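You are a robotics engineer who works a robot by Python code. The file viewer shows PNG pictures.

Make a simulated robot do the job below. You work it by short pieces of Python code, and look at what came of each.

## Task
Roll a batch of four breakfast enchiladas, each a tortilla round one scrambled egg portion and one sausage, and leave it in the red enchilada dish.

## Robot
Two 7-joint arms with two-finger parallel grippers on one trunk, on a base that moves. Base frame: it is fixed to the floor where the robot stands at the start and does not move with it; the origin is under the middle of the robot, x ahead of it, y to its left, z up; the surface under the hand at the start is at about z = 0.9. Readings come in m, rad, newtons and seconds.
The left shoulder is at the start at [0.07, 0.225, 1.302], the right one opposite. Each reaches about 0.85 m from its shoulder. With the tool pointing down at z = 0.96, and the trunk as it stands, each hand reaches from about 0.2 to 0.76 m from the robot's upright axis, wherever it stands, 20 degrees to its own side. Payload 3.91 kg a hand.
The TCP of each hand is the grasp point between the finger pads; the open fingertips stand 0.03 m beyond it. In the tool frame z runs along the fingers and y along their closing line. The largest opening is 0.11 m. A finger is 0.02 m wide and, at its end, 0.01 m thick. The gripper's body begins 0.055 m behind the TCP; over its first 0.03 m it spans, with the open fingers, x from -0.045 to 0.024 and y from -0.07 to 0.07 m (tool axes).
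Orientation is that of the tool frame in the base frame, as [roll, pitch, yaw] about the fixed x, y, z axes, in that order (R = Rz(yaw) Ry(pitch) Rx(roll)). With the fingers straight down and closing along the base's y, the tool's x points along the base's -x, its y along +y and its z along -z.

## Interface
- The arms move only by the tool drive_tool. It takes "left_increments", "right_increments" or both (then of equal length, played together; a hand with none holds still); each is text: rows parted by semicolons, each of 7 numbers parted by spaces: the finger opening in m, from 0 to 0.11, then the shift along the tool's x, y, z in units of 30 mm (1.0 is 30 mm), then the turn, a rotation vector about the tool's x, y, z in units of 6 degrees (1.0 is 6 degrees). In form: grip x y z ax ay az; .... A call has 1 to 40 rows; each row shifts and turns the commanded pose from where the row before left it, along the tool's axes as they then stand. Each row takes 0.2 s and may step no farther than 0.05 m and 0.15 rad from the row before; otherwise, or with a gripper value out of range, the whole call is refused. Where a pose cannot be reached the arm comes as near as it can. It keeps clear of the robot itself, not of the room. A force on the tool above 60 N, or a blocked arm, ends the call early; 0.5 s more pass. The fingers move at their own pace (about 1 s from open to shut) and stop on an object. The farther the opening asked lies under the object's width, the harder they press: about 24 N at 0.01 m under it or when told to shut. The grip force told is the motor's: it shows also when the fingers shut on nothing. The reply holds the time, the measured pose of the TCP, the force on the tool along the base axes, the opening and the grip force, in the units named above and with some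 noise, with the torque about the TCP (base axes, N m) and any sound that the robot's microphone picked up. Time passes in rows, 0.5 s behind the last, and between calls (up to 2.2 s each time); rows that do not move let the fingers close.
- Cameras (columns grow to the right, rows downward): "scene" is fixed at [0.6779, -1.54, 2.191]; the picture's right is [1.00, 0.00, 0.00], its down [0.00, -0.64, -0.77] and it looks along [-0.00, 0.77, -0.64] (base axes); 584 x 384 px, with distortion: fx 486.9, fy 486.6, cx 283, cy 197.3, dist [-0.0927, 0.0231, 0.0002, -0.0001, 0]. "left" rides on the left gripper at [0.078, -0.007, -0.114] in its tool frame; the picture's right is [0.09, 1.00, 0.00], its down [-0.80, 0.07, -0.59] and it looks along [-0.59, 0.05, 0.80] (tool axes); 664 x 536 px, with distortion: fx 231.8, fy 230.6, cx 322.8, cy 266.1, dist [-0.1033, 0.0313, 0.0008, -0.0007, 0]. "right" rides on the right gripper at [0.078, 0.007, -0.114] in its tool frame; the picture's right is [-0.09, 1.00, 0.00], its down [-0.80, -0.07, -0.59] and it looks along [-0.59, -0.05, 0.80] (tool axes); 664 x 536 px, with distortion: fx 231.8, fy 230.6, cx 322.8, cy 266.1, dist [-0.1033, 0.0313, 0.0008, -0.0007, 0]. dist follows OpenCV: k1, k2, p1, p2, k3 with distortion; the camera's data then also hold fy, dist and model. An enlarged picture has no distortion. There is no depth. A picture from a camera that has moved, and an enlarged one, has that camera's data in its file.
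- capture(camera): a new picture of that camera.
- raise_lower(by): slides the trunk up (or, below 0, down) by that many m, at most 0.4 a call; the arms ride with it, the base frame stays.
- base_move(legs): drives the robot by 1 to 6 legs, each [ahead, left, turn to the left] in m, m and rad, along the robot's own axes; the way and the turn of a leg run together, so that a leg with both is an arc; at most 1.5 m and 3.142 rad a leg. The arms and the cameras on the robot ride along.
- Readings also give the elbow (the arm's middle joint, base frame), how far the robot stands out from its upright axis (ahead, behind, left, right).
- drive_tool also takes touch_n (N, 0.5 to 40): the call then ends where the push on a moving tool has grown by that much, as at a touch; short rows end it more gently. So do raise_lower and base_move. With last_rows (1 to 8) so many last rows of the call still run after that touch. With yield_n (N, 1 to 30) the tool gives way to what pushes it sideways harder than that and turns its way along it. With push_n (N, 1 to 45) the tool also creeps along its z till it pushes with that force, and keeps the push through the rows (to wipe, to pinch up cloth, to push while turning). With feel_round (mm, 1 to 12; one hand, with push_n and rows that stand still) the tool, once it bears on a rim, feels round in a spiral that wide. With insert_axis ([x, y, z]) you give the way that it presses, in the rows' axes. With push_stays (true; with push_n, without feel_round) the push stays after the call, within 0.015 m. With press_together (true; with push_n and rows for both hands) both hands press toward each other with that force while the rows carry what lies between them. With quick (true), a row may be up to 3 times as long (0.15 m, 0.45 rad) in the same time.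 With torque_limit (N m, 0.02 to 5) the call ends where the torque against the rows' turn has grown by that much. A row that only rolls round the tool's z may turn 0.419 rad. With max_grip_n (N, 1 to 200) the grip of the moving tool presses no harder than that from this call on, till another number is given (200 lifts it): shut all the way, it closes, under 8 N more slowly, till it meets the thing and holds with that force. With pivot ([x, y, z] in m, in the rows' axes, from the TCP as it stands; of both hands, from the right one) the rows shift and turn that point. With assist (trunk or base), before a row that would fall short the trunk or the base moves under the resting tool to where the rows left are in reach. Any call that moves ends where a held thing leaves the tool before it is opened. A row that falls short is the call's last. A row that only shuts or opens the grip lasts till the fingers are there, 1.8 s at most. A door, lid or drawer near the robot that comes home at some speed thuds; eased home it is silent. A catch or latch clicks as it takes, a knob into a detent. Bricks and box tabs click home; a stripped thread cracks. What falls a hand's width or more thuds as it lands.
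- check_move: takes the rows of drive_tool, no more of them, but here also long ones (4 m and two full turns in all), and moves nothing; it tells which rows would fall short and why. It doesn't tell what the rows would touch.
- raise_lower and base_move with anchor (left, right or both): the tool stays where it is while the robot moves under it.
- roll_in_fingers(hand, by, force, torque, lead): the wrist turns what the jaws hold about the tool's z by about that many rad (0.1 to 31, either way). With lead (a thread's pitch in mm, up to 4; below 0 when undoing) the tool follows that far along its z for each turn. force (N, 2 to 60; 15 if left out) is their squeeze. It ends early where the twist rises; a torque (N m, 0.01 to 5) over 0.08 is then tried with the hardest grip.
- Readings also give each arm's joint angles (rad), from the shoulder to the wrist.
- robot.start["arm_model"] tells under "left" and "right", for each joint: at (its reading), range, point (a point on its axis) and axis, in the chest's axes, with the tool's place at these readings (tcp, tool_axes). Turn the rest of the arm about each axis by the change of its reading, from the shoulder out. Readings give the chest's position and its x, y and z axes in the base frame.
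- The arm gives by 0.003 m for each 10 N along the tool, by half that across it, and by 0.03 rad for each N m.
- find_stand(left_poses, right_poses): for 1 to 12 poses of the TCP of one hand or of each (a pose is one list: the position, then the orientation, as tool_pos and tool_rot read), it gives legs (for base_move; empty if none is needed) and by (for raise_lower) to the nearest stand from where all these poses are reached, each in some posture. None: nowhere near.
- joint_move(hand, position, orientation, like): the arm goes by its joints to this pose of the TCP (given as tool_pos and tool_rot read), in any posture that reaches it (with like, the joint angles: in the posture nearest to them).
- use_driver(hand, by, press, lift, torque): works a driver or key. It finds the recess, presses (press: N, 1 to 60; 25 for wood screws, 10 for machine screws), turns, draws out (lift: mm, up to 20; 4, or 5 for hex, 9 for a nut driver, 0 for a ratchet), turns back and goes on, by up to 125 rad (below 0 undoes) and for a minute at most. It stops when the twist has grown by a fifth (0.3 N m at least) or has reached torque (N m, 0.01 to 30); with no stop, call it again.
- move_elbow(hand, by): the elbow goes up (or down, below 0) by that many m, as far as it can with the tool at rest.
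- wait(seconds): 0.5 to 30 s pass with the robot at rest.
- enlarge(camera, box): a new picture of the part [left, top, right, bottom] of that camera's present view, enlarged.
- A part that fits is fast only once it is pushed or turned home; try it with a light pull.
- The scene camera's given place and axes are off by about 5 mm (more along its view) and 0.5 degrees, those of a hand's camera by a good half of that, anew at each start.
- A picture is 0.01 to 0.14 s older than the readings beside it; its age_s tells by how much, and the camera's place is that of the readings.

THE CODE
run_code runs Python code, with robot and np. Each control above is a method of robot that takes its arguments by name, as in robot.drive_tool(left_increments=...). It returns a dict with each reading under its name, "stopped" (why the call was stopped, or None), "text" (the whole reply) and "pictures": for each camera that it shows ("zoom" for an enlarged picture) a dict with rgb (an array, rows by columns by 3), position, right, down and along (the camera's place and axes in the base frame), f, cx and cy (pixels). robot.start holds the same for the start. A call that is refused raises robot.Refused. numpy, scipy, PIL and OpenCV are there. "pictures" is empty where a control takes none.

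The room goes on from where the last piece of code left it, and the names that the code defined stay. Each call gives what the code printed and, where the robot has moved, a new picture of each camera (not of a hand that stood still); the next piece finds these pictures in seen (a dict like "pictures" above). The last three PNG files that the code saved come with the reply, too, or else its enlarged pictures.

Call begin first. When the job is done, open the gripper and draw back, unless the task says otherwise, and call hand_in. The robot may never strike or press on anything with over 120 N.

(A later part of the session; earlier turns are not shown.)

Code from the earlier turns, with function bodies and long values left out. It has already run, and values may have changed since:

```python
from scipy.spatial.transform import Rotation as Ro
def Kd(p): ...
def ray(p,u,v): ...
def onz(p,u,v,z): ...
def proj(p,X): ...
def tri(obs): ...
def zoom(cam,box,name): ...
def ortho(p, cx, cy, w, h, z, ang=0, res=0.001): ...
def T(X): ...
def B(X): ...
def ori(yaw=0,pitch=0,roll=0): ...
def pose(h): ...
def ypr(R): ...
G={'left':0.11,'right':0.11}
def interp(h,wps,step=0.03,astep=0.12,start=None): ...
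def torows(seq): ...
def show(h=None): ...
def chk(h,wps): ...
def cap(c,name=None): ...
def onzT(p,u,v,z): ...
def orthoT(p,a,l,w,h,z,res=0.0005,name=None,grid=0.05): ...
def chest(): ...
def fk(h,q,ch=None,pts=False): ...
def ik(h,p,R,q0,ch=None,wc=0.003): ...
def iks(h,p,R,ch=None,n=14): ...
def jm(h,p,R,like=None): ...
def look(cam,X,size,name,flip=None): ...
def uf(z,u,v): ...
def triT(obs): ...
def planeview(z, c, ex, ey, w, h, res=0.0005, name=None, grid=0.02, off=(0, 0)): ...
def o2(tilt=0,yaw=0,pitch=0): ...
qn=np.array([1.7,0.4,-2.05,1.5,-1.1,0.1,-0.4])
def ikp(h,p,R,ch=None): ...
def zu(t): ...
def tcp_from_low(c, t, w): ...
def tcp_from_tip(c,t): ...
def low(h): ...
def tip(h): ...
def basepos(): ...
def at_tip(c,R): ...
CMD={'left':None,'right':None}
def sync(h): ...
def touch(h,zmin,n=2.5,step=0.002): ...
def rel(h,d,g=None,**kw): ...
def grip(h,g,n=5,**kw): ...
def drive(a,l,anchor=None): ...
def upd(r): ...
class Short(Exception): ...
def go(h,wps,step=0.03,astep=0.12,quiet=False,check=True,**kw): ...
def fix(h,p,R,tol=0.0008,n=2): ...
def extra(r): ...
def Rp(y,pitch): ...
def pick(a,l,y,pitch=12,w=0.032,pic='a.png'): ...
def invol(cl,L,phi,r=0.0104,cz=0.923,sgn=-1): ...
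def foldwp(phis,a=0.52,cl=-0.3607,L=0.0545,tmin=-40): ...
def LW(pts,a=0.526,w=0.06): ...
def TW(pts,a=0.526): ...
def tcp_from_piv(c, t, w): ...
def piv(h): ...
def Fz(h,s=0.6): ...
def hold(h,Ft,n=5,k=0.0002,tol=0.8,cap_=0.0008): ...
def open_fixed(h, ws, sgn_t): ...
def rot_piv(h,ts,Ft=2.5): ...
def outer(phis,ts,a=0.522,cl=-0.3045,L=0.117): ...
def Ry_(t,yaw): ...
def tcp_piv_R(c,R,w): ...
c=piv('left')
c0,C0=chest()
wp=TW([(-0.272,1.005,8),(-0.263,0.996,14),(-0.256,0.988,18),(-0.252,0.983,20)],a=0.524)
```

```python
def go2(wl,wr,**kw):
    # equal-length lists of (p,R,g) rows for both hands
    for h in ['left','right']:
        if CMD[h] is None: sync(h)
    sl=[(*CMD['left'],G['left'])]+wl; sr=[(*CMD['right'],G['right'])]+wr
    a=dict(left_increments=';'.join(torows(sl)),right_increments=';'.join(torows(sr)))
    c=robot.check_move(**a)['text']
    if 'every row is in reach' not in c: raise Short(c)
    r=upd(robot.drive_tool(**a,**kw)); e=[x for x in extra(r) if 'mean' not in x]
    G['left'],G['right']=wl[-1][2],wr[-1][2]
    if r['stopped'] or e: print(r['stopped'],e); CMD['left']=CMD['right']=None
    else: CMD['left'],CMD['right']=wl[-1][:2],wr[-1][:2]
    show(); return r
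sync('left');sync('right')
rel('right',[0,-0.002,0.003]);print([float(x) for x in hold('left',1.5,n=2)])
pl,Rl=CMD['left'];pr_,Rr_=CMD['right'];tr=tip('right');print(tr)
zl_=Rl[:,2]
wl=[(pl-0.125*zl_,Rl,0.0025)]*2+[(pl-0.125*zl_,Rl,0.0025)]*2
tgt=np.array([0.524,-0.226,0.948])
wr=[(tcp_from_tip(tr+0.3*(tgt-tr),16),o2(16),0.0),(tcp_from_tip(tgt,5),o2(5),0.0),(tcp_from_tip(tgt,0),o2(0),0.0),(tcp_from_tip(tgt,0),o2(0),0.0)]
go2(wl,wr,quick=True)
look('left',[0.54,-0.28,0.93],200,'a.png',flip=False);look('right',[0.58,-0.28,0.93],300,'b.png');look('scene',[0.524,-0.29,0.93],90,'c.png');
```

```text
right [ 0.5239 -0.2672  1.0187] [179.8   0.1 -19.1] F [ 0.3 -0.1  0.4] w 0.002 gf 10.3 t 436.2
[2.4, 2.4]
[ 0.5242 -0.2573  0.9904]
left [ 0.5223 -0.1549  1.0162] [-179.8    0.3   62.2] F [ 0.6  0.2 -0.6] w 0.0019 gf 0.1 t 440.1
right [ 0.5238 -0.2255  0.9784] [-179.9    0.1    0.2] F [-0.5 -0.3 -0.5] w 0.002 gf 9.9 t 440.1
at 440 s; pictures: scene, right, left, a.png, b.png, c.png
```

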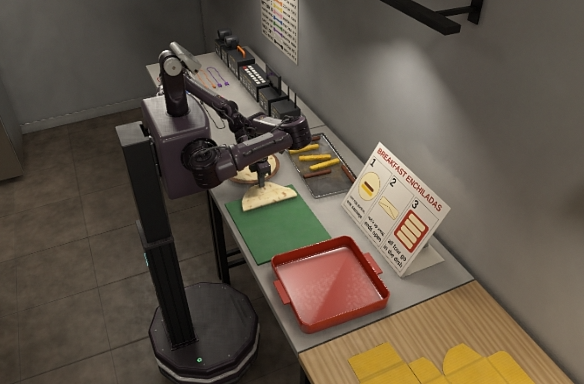

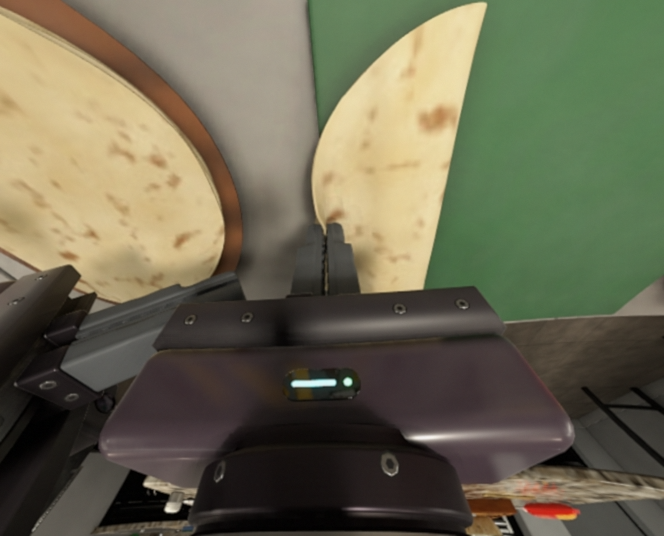

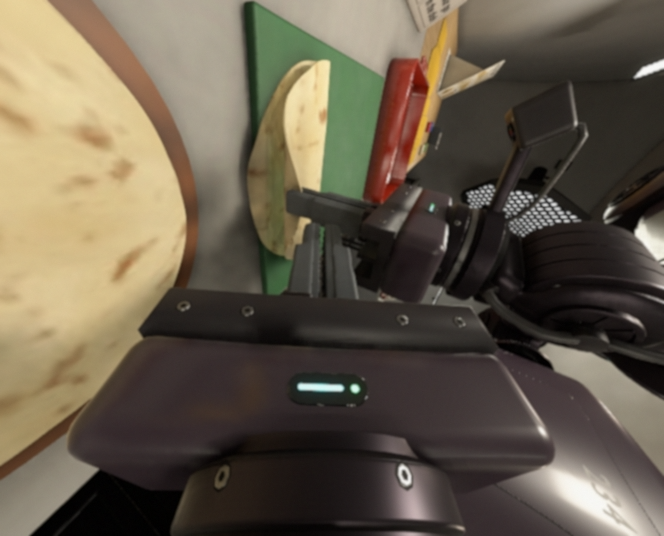

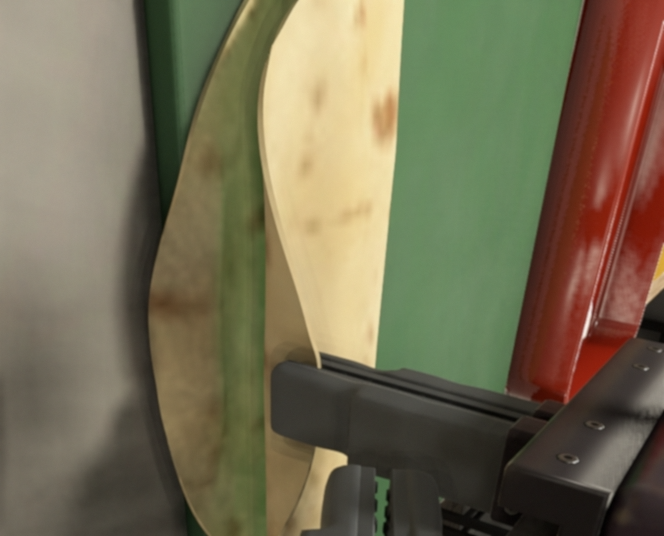

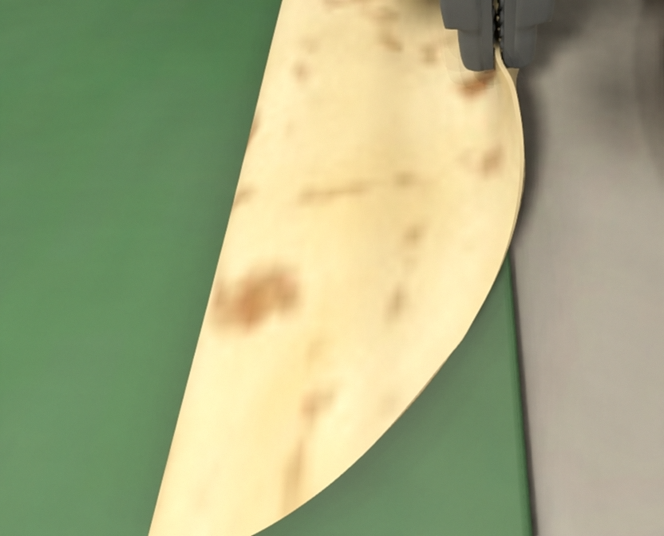

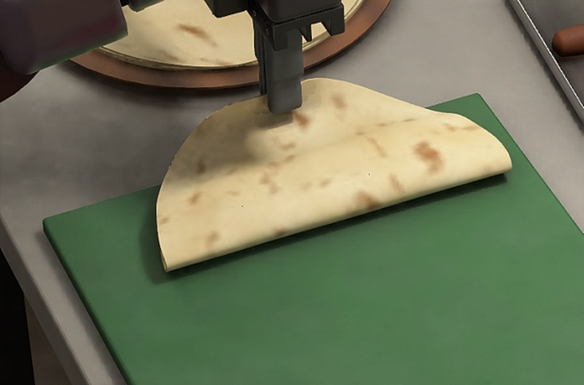

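```python
go('left',[([0.55,-0.06,1.03],o2(-30),0.06)],max_grip_n=200)
go('right',TW([(-0.24,0.975,0),(-0.266,1.004,0)],a=0.523)+outer([110,90,75,60,45,30,15],[2,12,22,32,42,48,50],L=0.113)+TW([(-0.4205,0.928,50)],a=0.522),step=0.008,astep=0.06)
def tcp_edge(c,R):
    # c: the near (tool -x) edge of the fingertips, midway between the fingers
    return np.array(c,float)-0.03*R[:,2]+0.01*R[:,0]
for a,l,z in [(0.18,-0.27,1.3),(0.1,-0.27,1.3),(0.05,-0.2,1.3),(0.05,-0.27,1.3),(0.05,-0.27,1.2),(0.0,-0.22,1.25),(0.1,-0.22,1.38),(0.05,-0.33,1.3)]:
    ch=(np.array([a,l,z]),C0); s='l:'
    for pt in [0,30,55,70,80]:
        R=o2(0,0,pt);q,e,m=ik('left',tcp_edge([0.48,-0.29,0.9385],R),R,qn,ch); s+=(' %.2f'%m if e<0.002 else ' X%02d'%min(99,e*1000))
    s+=' '+str(q.round(2))+' r:'
    for p,R in [([0.52,-0.44,0.947],o2(50)),([0.52,-0.31,1.05],o2(10)),([0.53,-0.235,0.96],o2(0)),([0.53,-0.225,0.95],o2(-20))]:
        q,e,m=ik('right',np.array(p),R,qn,ch); s+=(' %.2f'%m if e<0.002 else ' X%02d'%min(99,e*1000))
    print(round(a,2),round(l,2),round(z,2),s)
p=cap('left');orthoT(p,0.53,-0.31,0.3,0.28,0.9135,0.0004,'a.png',grid=0.02)
look('left',[0.53,-0.23,0.92],200,'b.png',flip=False);
```

```text
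left [ 0.549  -0.0581  1.0304] [-179.8   -0.2   30.1] F [-0.1  0.3 -0.5] w 0.0598 gf 0.0 t 441.6
right [ 0.5218 -0.4433  0.9486] [-179.9   -0.1  -49.8] F [ 0.1  0.7 -0.7] w 0.002 gf 10.2 t 450.5
0.18 -0.27 1.3 l: 0.40 0.09 0.03 X19 X42 [ 1.3  -0.08 -2.47  2.07 -0.   -2.01 -0.67] r: 0.45 0.29 0.39 0.06
0.1 -0.27 1.3 l: 0.38 0.27 0.25 0.07 X03 [ 1.32 -0.05 -2.43  1.94 -0.03 -2.01 -0.68] r: 0.66 0.41 0.36 0.04
0.05 -0.2 1.3 l: 0.25 0.22 0.35 0.22 0.10 [ 1.13 -0.07 -2.08  1.65 -0.66 -1.9  -0.42] r: 0.59 0.36 0.36 0.19
0.05 -0.27 1.3 l: 0.37 0.30 0.39 0.21 0.07 [ 1.18  0.1  -2.14  1.83 -0.72 -1.94 -0.3 ] r: 0.64 0.40 0.34 0.00
0.05 -0.27 1.2 l: 0.39 0.34 0.06 0.15 0.04 [ 1.26  0.26 -1.94  2.11 -0.59 -1.97 -0.65] r: 0.57 0.38 0.36 0.00
0.0 -0.22 1.25 l: 0.26 0.29 0.08 0.31 0.20 [ 1.27  0.05 -2.    1.76 -0.66 -1.81 -0.5 ] r: 0.56 0.36 0.34 0.07
0.1 -0.22 1.38 l: 0.32 0.18 0.35 0.17 0.04 [ 0.95 -0.15 -2.24  1.48 -0.75 -1.97 -0.18] r: 0.69 0.39 0.36 0.16
0.05 -0.33 1.3 l: 0.37 0.32 0.39 0.22 0.05 [ 1.25  0.24 -2.22  1.95 -0.8  -1.95 -0.16] r: 0.67 0.42 0.21 X27
at 451 s; pictures: scene, right, left, a.png, b.png
```

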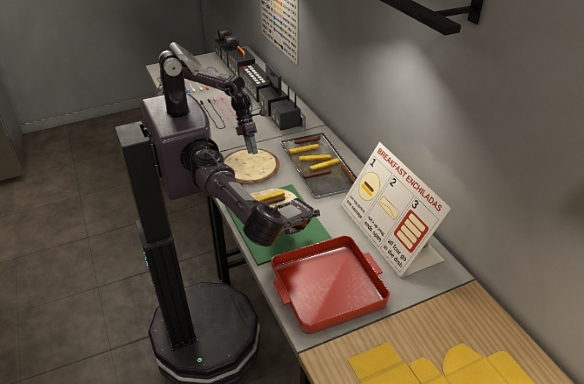

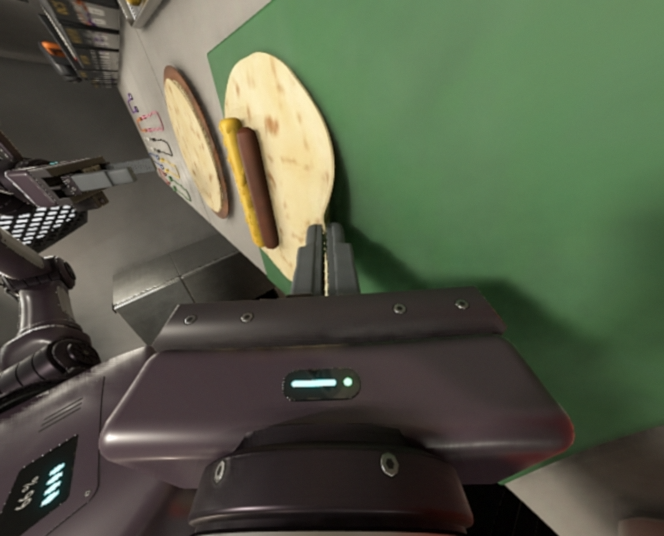

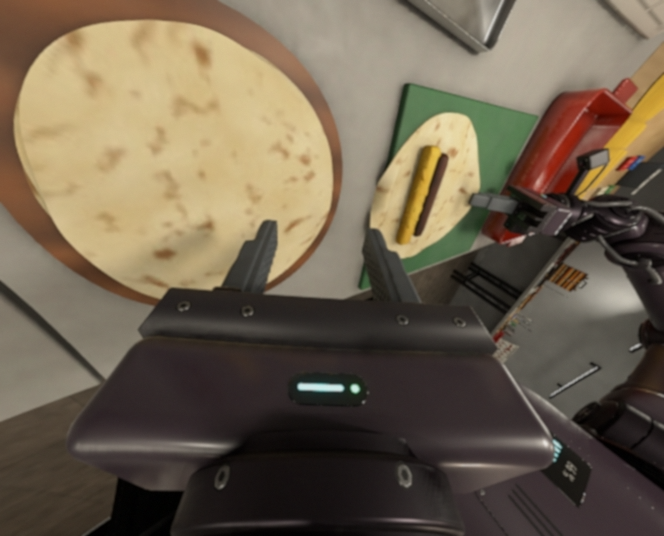

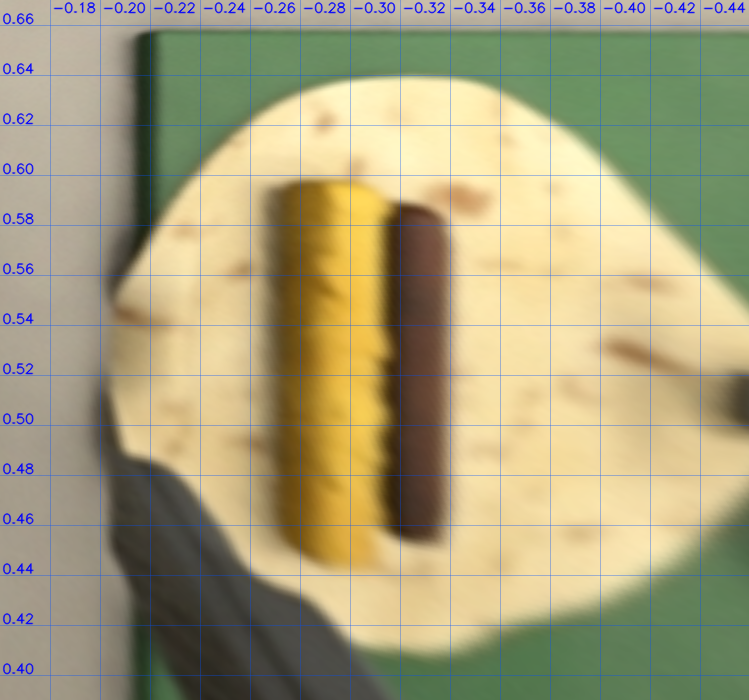

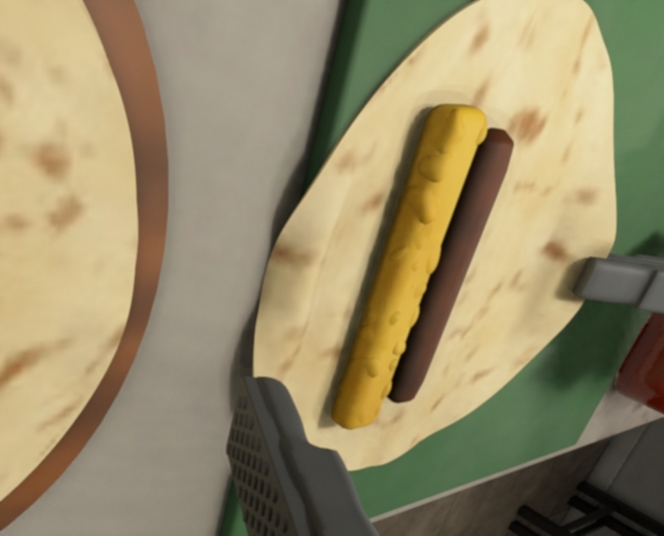

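```python
R=o2(0,0)
go('left',[([0.523,-0.2,1.02],R,0.062),([0.523,-0.292,1.0],R),([0.523,-0.292,0.975],R)])
p=cap('left');orthoT(p,0.53,-0.31,0.3,0.28,0.925,0.0004,'a.png',grid=0.02);
```

```text
left [ 0.5221 -0.2917  0.9733] [179.8  -0.   -0.2] F [ 0.5 -0.2  0.6] w 0.0624 gf 0.1 t 453.9
at 454 s; pictures: scene, left, a.png
```

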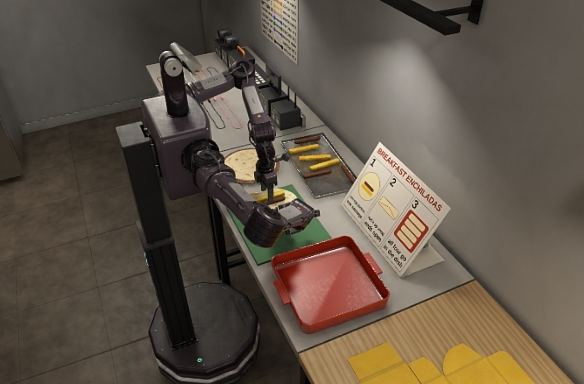

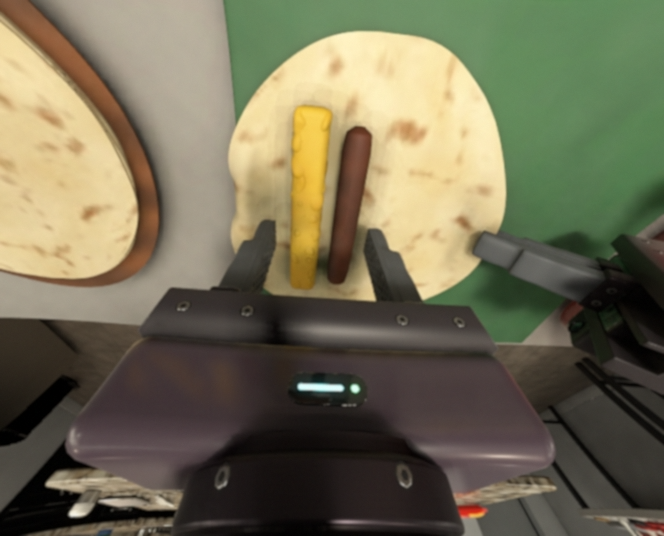

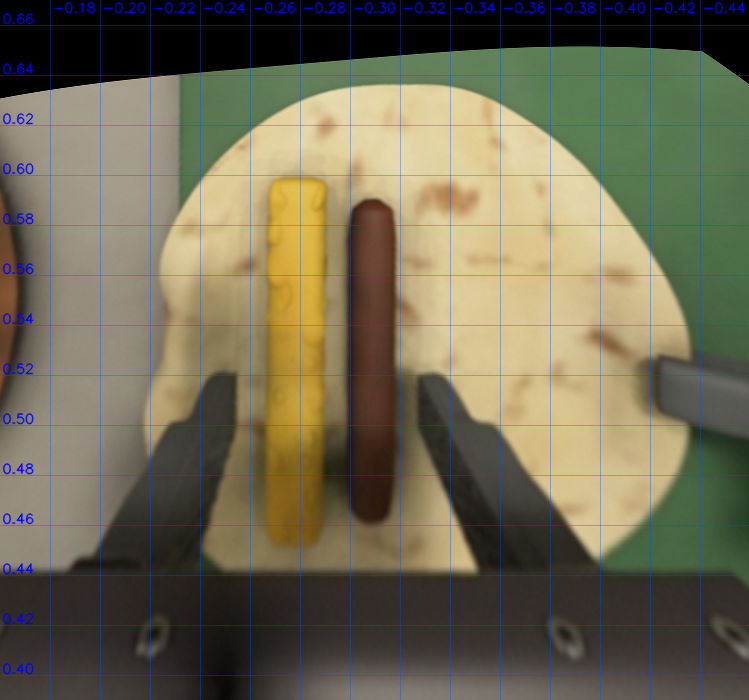

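```python
go('left',[([0.523,-0.2915,0.946],R)],step=0.004,touch_n=3)
grip('left',0.0,10,max_grip_n=5)
rel('left',[0,0,0.006],step=0.003);rel('left',[-0.001,-0.0055,0],step=0.003)
go('left',[([0.522,-0.297,0.946],R)],step=0.002,touch_n=3)
grip('left',0.06,4,max_grip_n=200)
rel('left',[0,0,0.05],step=0.01)
go('left',[([0.62,-0.2,1.02],R)])
drive(0.0,-0.22,'right')
go('left',[(tcp_from_low([0.487,-0.19,0.95],-35,0.06),o2(-35)),(tcp_from_low([0.487,-0.195,0.92],-35,0.06),o2(-35))],step=0.015)
fix('left',tcp_from_low([0.487,-0.197,0.912],-35,0.06),o2(-35),n=1);print(low('left'))
look('left',[0.50,-0.215,0.91],200,'a.png',flip=False);
```

```text
left [ 0.5237 -0.2921  0.944 ] [179.8  -0.   -0.2] F [-1.1  0.  -0.4] w 0.0624 gf 0.0 t 456.0
left [ 0.5237 -0.2923  0.9444] [179.9  -0.   -0.3] F [ 0.5  0.6 -1.2] w 0.0459 gf 4.2 t 463.0
left [ 0.5232 -0.2927  0.9504] [179.9  -0.   -0.3] F [ 0.2  0.  -0.5] w 0.0459 gf 3.6 t 464.0
left [ 0.5232 -0.2987  0.9517] [179.9  -0.   -0.3] F [-0.1 -0.5 -0.6] w 0.0459 gf 3.1 t 464.9
left [ 0.5228 -0.2981  0.9442] [179.9  -0.   -0.3] F [-0.1 -0.5 -1. ] w 0.0459 gf 4.0 t 466.2
left [ 0.5232 -0.2977  0.9447] [179.9   0.1  -0.3] F [-0.9 -0.   0.4] w 0.0597 gf 0.0 t 467.7
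left [ 0.5228 -0.2985  0.9941] [179.9   0.1  -0.3] F [-0.5  0.2 -0.5] w 0.0597 gf 0.0 t 469.2
left [ 0.6208 -0.2007  1.0188] [179.9   0.1  -0.3] F [ 0.4 -0.3 -0.5] w 0.0597 gf 0.1 t 471.0
None [] (array([-0.0024, -0.2144]), 0.013000000000000012)
left [ 0.4429 -0.1509  1.0194] [179.9   0.1  -0.3] F [-0.4  0.5  0.2] w 0.0597 gf 0.0 t 475.2
right [ 0.5218 -0.4449  0.9482] [179.9  -0.2 -49.9] F [-0.9  0.5  0.8] w 0.002 gf 9.9 t 475.2
left [ 0.4889 -0.2025  0.9621] [-179.9    0.1   34.9] F [-0.4 -0.7 -0.3] w 0.0597 gf 0.0 t 477.8
[ 0.4858 -0.1969  0.9122]
at 480 s; pictures: scene, left, a.png
```

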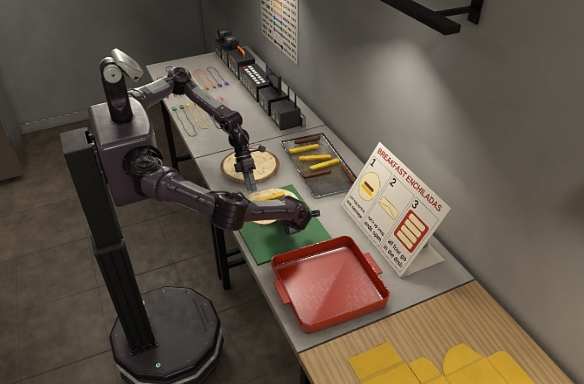

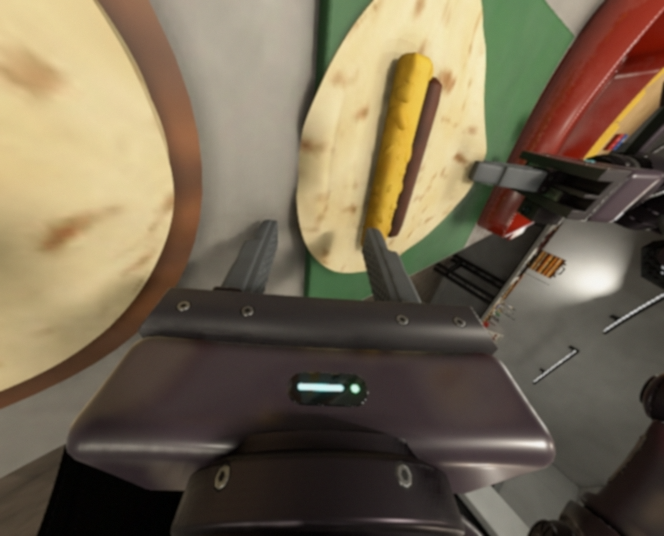

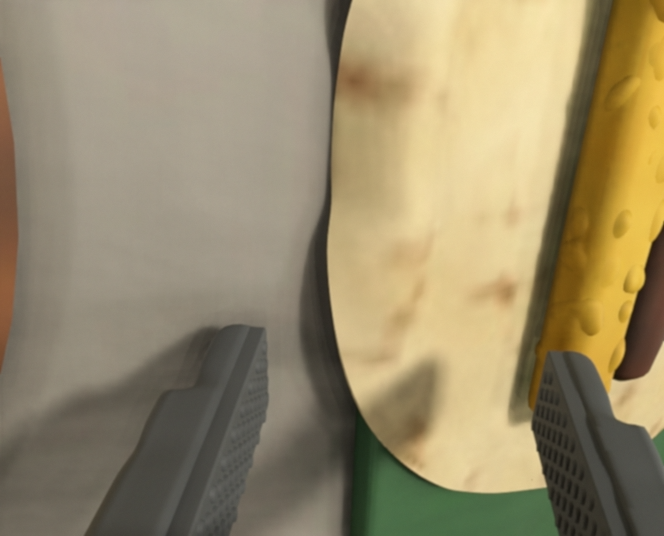

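```python
A=0.486
go('left',LW([(-0.204,0.910,-32)],a=A),step=0.004,astep=0.05)
touch('left',0.92,2,0.001);c=low('left');print(c)
z0=c[2]+0.0008
go('left',LW([(-0.204,z0,-32),(-0.218,z0,-32),(-0.222,z0+0.003,-36)],a=A),step=0.002);print(low('left'))
look('left',[0.49,-0.22,0.915],160,'a.png',flip=False)
go('left',LW([(-0.224,0.915,-44),(-0.226,0.922,-52),(-0.229,0.929,-56),(-0.233,0.934,-58)],a=A),step=0.003,astep=0.04);print(low('left'))
look('left',[0.50,-0.235,0.93],200,'b.png',flip=False);
```

```text
left [ 0.4861 -0.2142  0.9526] [179.8  -0.1  32.3] F [-0.8 -0.4  0.2] w 0.0597 gf 0.2 t 480.8
touch: stopped in row 7 ( []
left [ 0.485  -0.213   0.9471] [179.8  -0.1  32.3] F [-0.9  0.2 -0.6] w 0.0597 gf 0.0 t 483.3
[ 0.4851 -0.2038  0.9058]
left [ 0.4858 -0.2282  0.9517] [179.8   0.2  35.9] F [ 0.6 -0.7  0.1] w 0.0597 gf 0.1 t 485.6
[ 0.4857 -0.2216  0.9099]
left [ 0.4854 -0.2235  0.9753] [180.    0.2  57.7] F [-0.1  0.2  0.5] w 0.0597 gf 0.1 t 488.6
[ 0.4853 -0.2329  0.934 ]
at 489 s; pictures: scene, left, a.png, b.png
```

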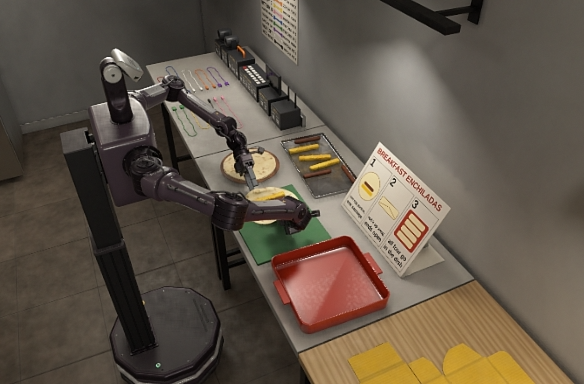

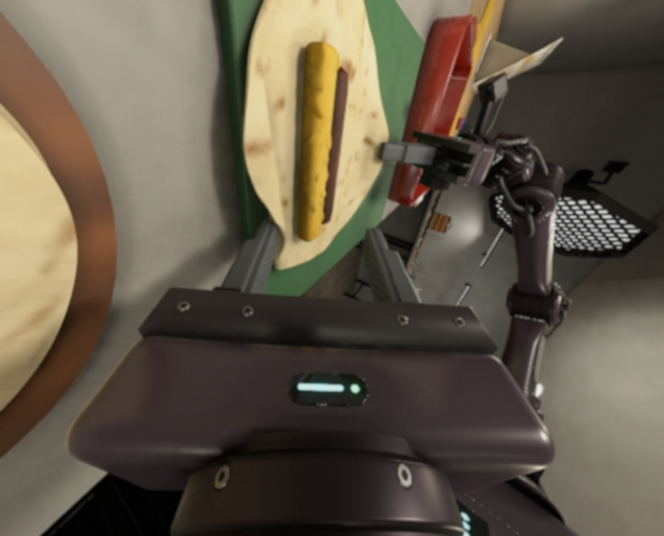

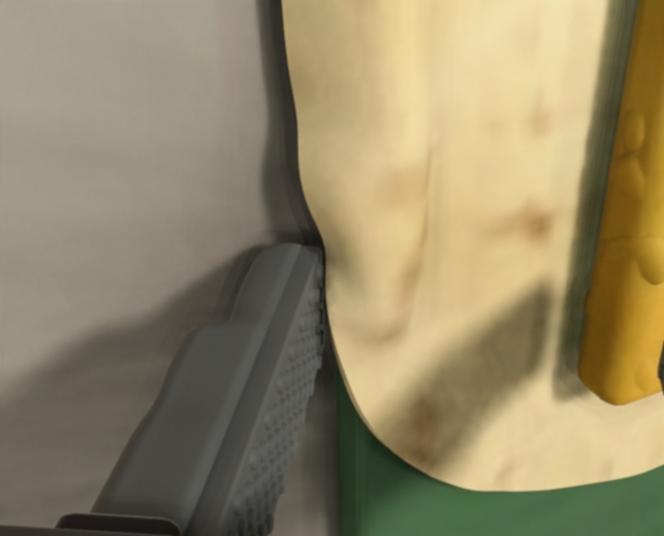

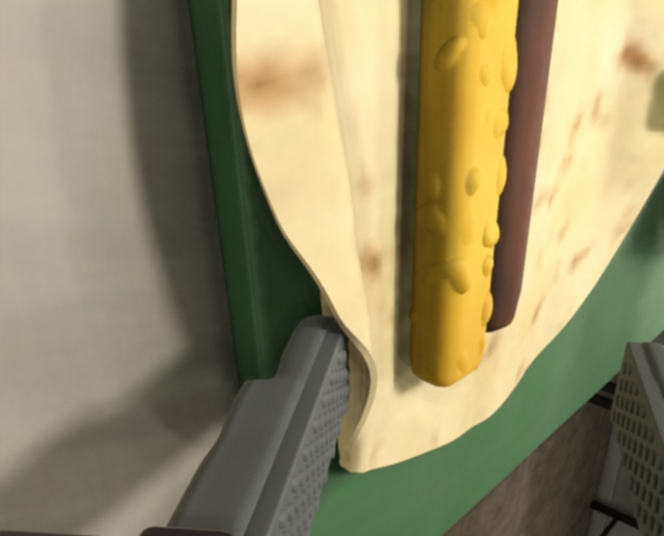

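```python
wp=[(tcp_from_low([a,l,z],t,0.06),o2(t)) for a,l,z,t in [(0.496,-0.236,0.934,-60),(0.484,-0.240,0.933,-60),(0.498,-0.244,0.932,-60),(0.486,-0.247,0.931,-60),(0.498,-0.249,0.930,-58),(0.490,-0.251,0.930,-55)]]
go('left',wp,step=0.005,astep=0.04);print(low('left'))
look('left',[0.51,-0.25,0.935],240,'a.png',flip=False);look('right',[0.51,-0.25,0.935],170,'b.png');
```

```text
left [ 0.4891 -0.2443  0.9718] [179.9  -0.   54.8] F [ 0.2  0.5 -0.5] w 0.0597 gf 0.1 t 492.4
[ 0.4891 -0.2516  0.9301]
at 493 s; pictures: scene, left, a.png, b.png
```

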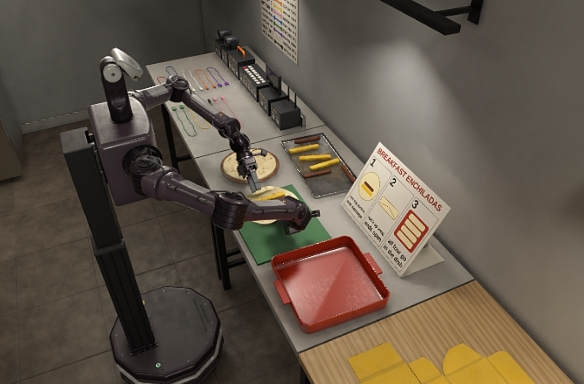

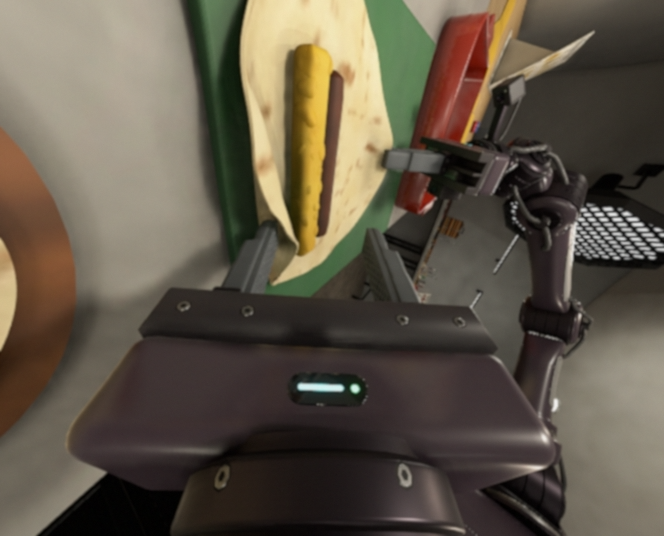

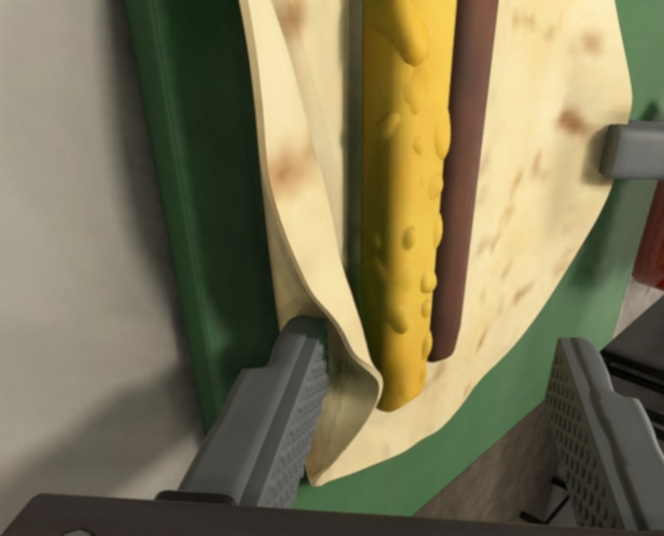

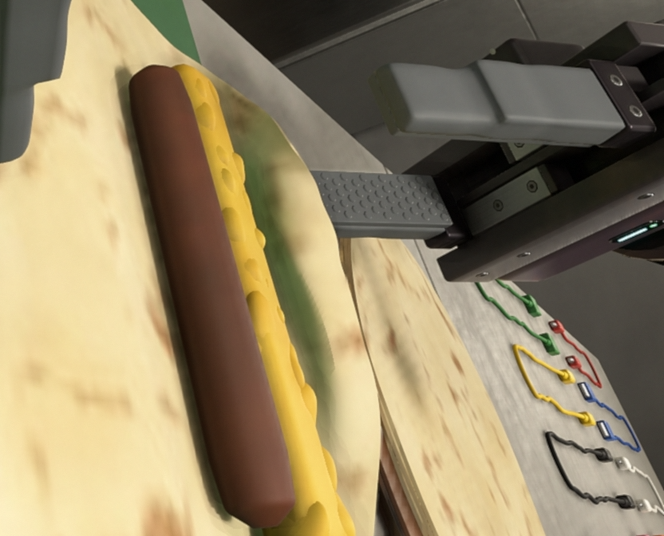

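```python
A=0.492
wp=[(tcp_from_low([A,-0.251,0.929],-48,w),o2(-48),w) for w in [0.052,0.044,0.036,0.028,0.021,0.015,0.01,0.006]]+[(None,None,0.006,3)]
go('left',wp)
go('left',[(tcp_from_low([A,l,z],t,0.006),o2(t)) for l,z,t in [(-0.252,0.928,-35),(-0.253,0.927,-22),(-0.254,0.927,-10)]],step=0.003,astep=0.04);print(tip('left'))
look('left',[0.51,-0.255,0.935],240,'a.png',flip=False);look('right',[0.51,-0.26,0.935],170,'b.png');
```

```text
left [ 0.49   -0.2309  0.951 ] [179.9   0.2  47.8] F [-0.3  0.3  1.2] w 0.0051 gf 0.3 t 495.0
left [ 0.4916 -0.2519  0.9574] [179.9  -0.    9.7] F [ 0.2 -0.4 -0.1] w 0.0051 gf 0.6 t 499.2
[ 0.4916 -0.2569  0.9278]
at 499 s; pictures: scene, left, a.png, b.png
```

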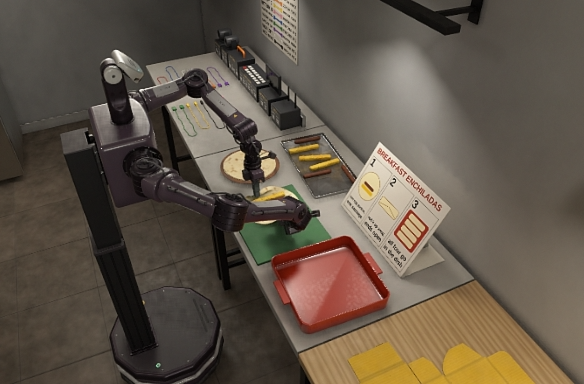

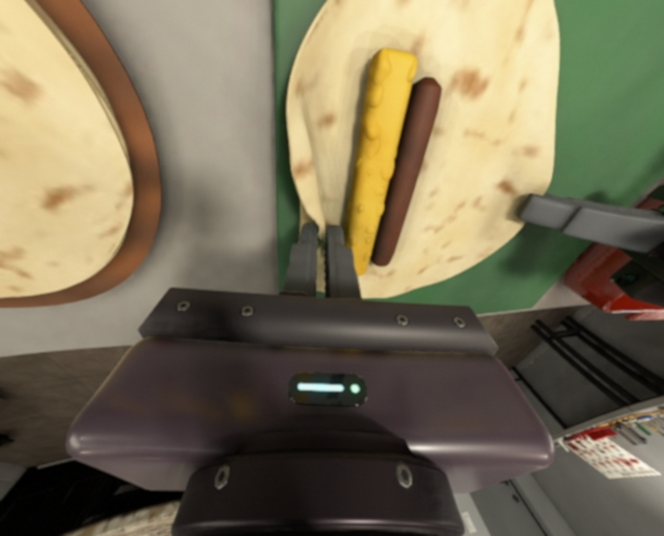

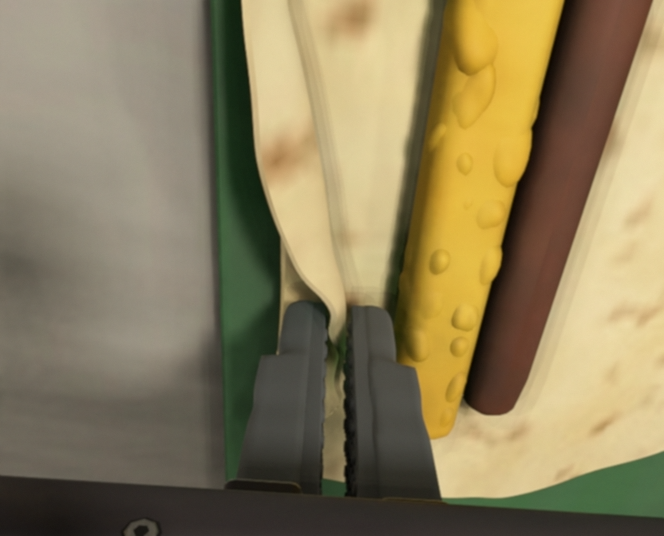

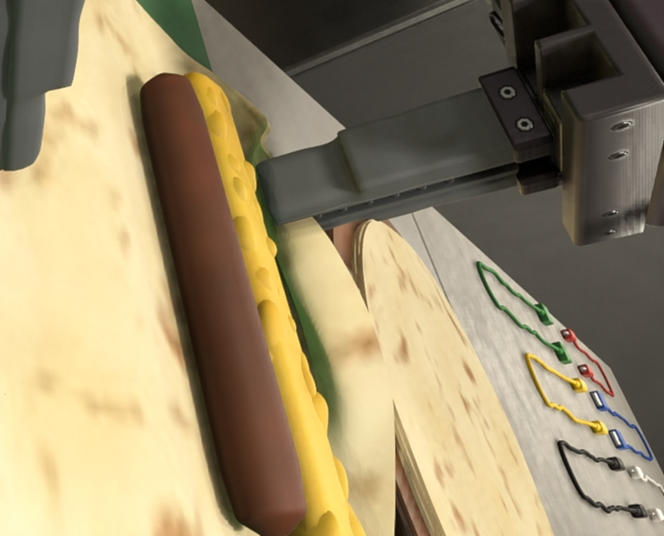

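```python
for a,l,z in [(0.0,-0.215,1.3),(0.0,-0.3,1.3),(0.1,-0.3,1.3),(0.1,-0.38,1.3),(0.1,-0.45,1.3),(0.0,-0.4,1.3),(0.15,-0.42,1.3),(0.1,-0.4,1.22)]:
    ch=(np.array([a,l,z]),C0); s='l:'
    for t,pt in [(30,0),(45,0),(55,0),(45,30),(60,30)]:
        R=o2(t,0,pt);q,e,m=ik('left',at_tip([0.526,-0.25,0.94],R),R,qn,ch); s+=(' %.2f'%m if e<0.002 else ' X%02d'%min(99,e*1000))
    for ro,pt in [(90,45),(120,45),(90,60),(120,60),(90,70),(110,70)]:
        R=o2(0,0,pt)@Ro.from_euler('z',ro,degrees=True).as_matrix();q,e,m=ik('left',at_tip([0.51,-0.27,0.945],R),R,qn,ch); s+=(' |%.2f'%m if e<0.002 else ' |X%02d'%min(99,e*1000))
    s+=' r:'
    for p,R in [([0.52,-0.44,0.947],o2(50))]:
        q,e,m=ik('right',np.array(p),R,qn,ch); s+=(' %.2f'%m if e<0.002 else ' X%02d'%min(99,e*1000))
    print(round(a,2),round(l,2),round(z,2),s)
print(o2(0,0,70)@Ro.from_euler('z',90,degrees=True).as_matrix())
```

```text
0.0 -0.21 1.3 l: X41 X84 X99 X71 X99 |0.20 |0.22 |0.55 |0.43 |0.45 |0.45 r: 0.59
0.0 -0.3 1.3 l: X04 X46 X75 X33 X82 |0.27 |0.32 |0.58 |0.48 |0.40 |0.41 r: 0.64
0.1 -0.3 1.3 l: 0.08 X31 X63 X39 X84 |0.15 |0.15 |0.29 |X18 |0.14 |0.14 r: 0.68
0.1 -0.38 1.3 l: 0.19 0.02 X27 X06 X50 |0.19 |0.19 |0.26 |0.27 |0.17 |0.17 r: 0.67
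0.1 -0.45 1.3 l: 0.14 0.04 X12 0.04 X30 |0.11 |0.00 |0.05 |0.05 |0.08 |0.08 r: 0.71
0.0 -0.4 1.3 l: 0.12 X12 X41 0.00 X46 |0.45 |0.43 |0.04 |0.01 |0.02 |0.02 r: 0.67
0.15 -0.42 1.3 l: 0.18 0.10 X06 0.00 X37 |0.02 |0.02 |0.14 |0.14 |0.01 |0.00 r: 0.52
0.1 -0.4 1.22 l: 0.19 0.07 X16 0.02 X36 |0.03 |0.03 |X04 |X04 |0.08 |X37 r: 0.53
[[ 0.     -0.342   0.9397]
 [-1.     -0.      0.    ]
 [ 0.     -0.9397 -0.342 ]]
at 499 s; pictures: none, as the robot has not moved
```

```python
go('left',[(tcp_from_low([A,l,z],t,0.006),o2(t)) for l,z,t in [(-0.252,0.928,-30),(-0.250,0.929,-50)]],step=0.003,astep=0.05,quiet=True)
go('left',[(tcp_from_low([A,-0.250,0.929],-50,w),o2(-50),w) for w in [0.012,0.02,0.028,0.035]]+[(None,None,0.035,2)],quiet=True)
wp=[(tcp_from_low([a,l,z],t,0.035),o2(t)) for a,l,z,t in [(0.505,-0.248,0.928,-55),(0.52,-0.246,0.928,-55),(0.536,-0.245,0.929,-55),(0.520,-0.245,0.930,-55),(0.528,-0.245,0.931,-55)]]
go('left',wp,step=0.005,astep=0.04);print(low('left'))
look('left',[0.53,-0.25,0.935],200,'a.png',flip=False);look('right',[0.53,-0.25,0.935],150,'b.png');
```

```text
left [ 0.5271 -0.2308  0.962 ] [179.8   0.1  54.7] F [ 0.1 -0.3  0.1] w 0.0351 gf 0.0 t 508.1
[ 0.527  -0.2451  0.9303]
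at 509 s; pictures: scene, left, a.png, b.png
```

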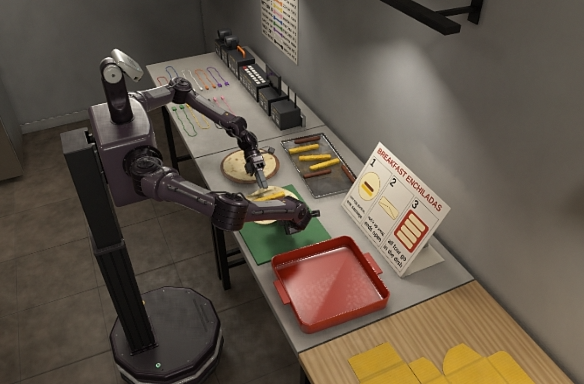

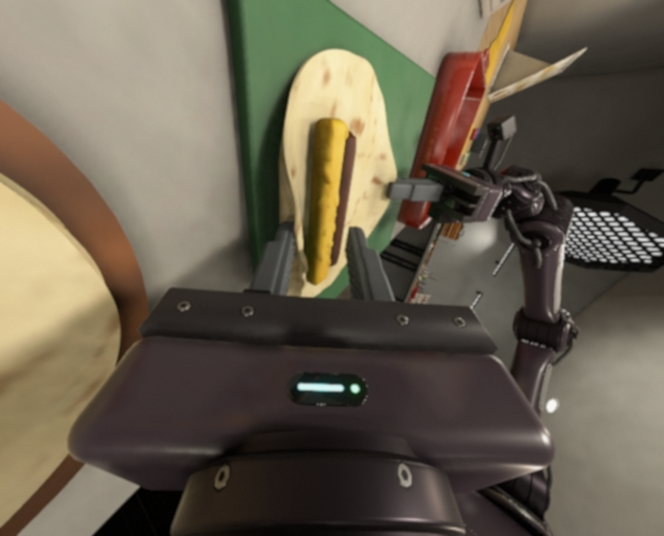

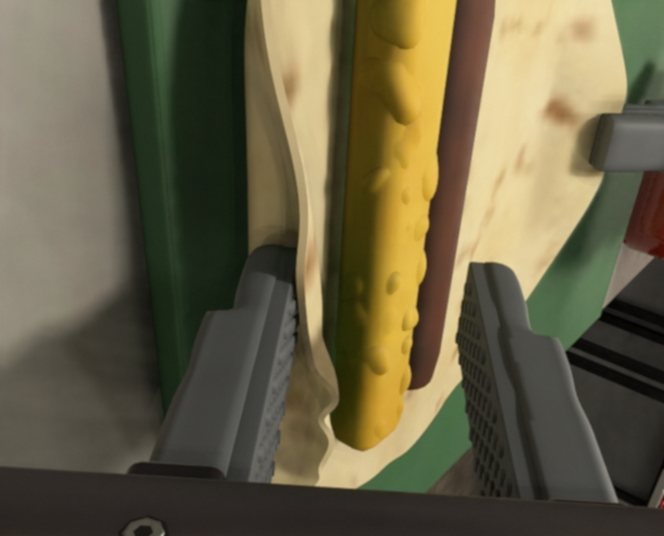

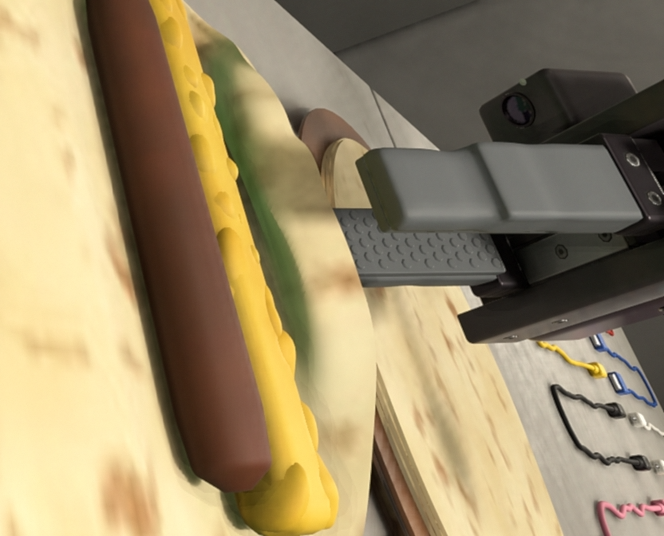

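```python
A=0.527
wp=[(tcp_from_low([A,-0.245,0.931],-52,w),o2(-52),w) for w in [0.028,0.021,0.015,0.01]]+[(None,None,0.01,3)]
go('left',wp,quiet=True)
go('left',[(tcp_from_low([A,-0.245,0.931],-52,0.002),o2(-52),0.0),(None,None,0.0,5)],max_grip_n=10)
go('left',TW([(-0.243,0.931,-30),(-0.240,0.930,-10),(-0.238,0.928,5)],a=A),step=0.003,astep=0.05)
look('left',[0.53,-0.245,0.93],200,'a.png',flip=False)
drive(0.11,-0.41,'both')
wp=TW([(-0.236,0.927,15),(-0.234,0.926,28),(-0.233,0.925,40),(-0.232,0.925,45)],a=A)
chk('left',wp);
```

```text
left [ 0.5252 -0.2229  0.9509] [179.7   0.2  51.7] F [-0.5  1.   0.1] w 0.0017 gf 12.5 t 511.5
left [ 0.5272 -0.2427  0.9573] [180.   -0.   -5.4] F [-0.1 -0.5 -0.5] w 0.0017 gf 12.6 t 516.4
None [] (array([ 0.1117, -0.4141]), 0.0050000000000000044)
left [ 0.5271 -0.2426  0.9574] [179.8  -0.   -5.2] F [ 0.2 -0.4  0.3] w 0.0017 gf 12.3 t 521.8
right [ 0.5225 -0.4447  0.9495] [179.8  -0.  -49.9] F [ 0.3  0.2 -1. ] w 0.002 gf 9.6 t 521.8
every row is in reach
at 522 s; pictures: scene, left, a.png
```

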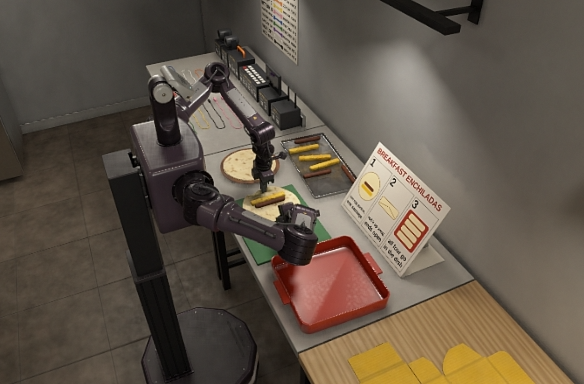

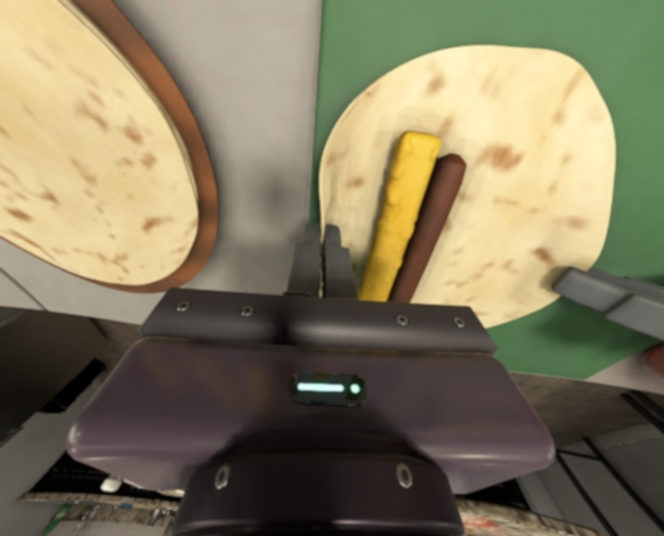

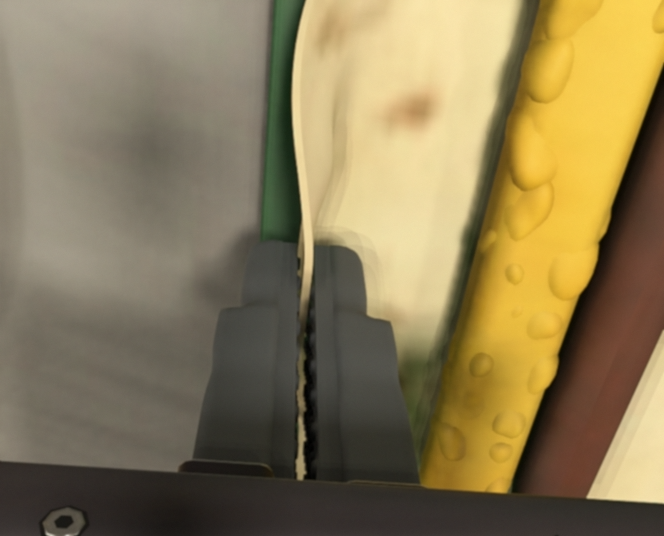

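```python
go('left',wp,step=0.003,astep=0.04,touch_n=4);print(tip('left'))
look('left',[0.53,-0.24,0.925],200,'a.png',flip=False);look('right',[0.53,-0.24,0.93],150,'b.png');
```

```text
left [ 0.5262 -0.2527  0.9479] [179.9   0.2 -45.1] F [-0.4 -0.  -0.7] w 0.0017 gf 11.8 t 526.8
[ 0.5262 -0.2314  0.9267]
at 527 s; pictures: scene, left, a.png, b.png
```

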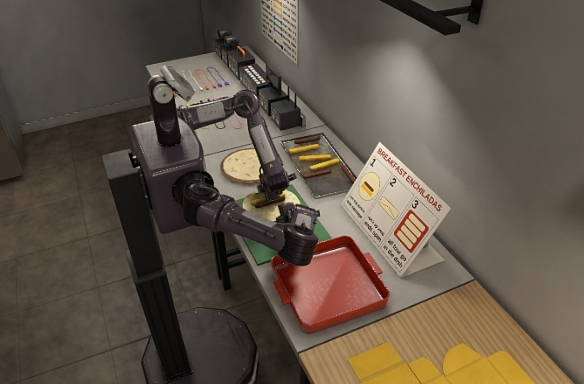

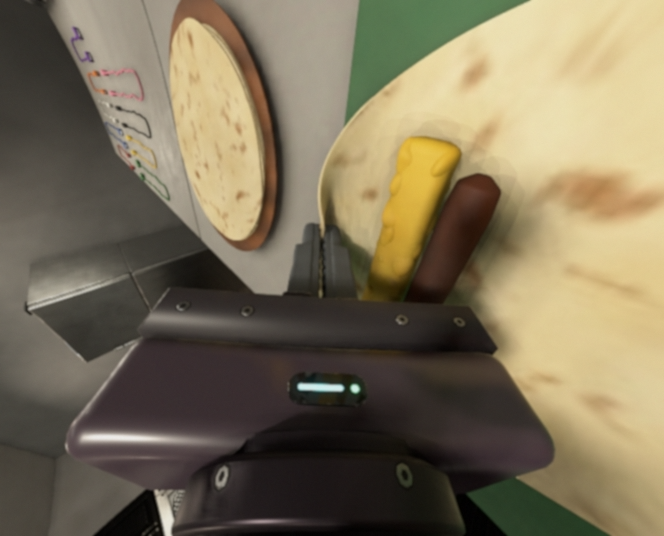

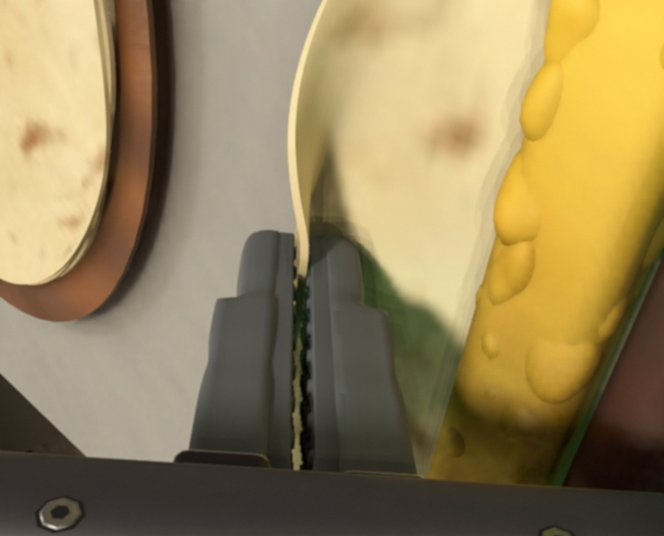

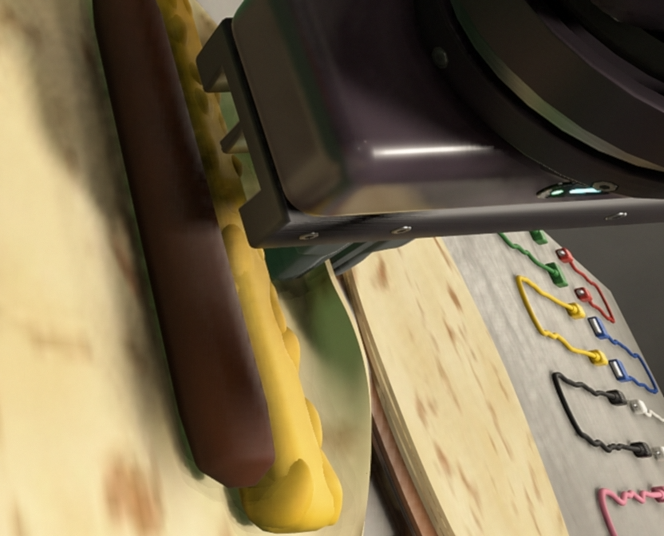

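```python
rel('left',[0,0.002,0],step=0.002)
touch('left',pose('left')[0][2]-0.007,2.5,0.001);print(tip('left'))
upd(robot.wait(seconds=2))
go('left',TW([(-0.230,0.924,35),(-0.230,0.922,20),(-0.230,0.921,5)],a=A),step=0.003,astep=0.05)
grip('left',0.04,5)
look('left',[0.53,-0.235,0.92],200,'a.png',flip=False);look('right',[0.53,-0.24,0.93],150,'b.png');
```

```text
left [ 0.5262 -0.2503  0.9457] [179.8   0.1 -45. ] F [-0.1 -0.9  0.6] w 0.0017 gf 12.2 t 527.5
touch: stopped in row 6 ( []
left [ 0.5261 -0.2522  0.9433] [179.9  -0.1 -45.1] F [-0.  -0.3  0.3] w 0.0017 gf 12.3 t 529.9
[ 0.5262 -0.231   0.9221]
left [ 0.5283 -0.2297  0.9513] [179.9   0.2  -5.1] F [-0.2 -0.2 -0.1] w 0.0017 gf 12.5 t 535.7
left [ 0.5285 -0.2293  0.9516] [180.    0.3  -5.1] F [1.1 0.5 0.3] w 0.0399 gf 0.1 t 537.3
at 537 s; pictures: scene, left, a.png, b.png
```

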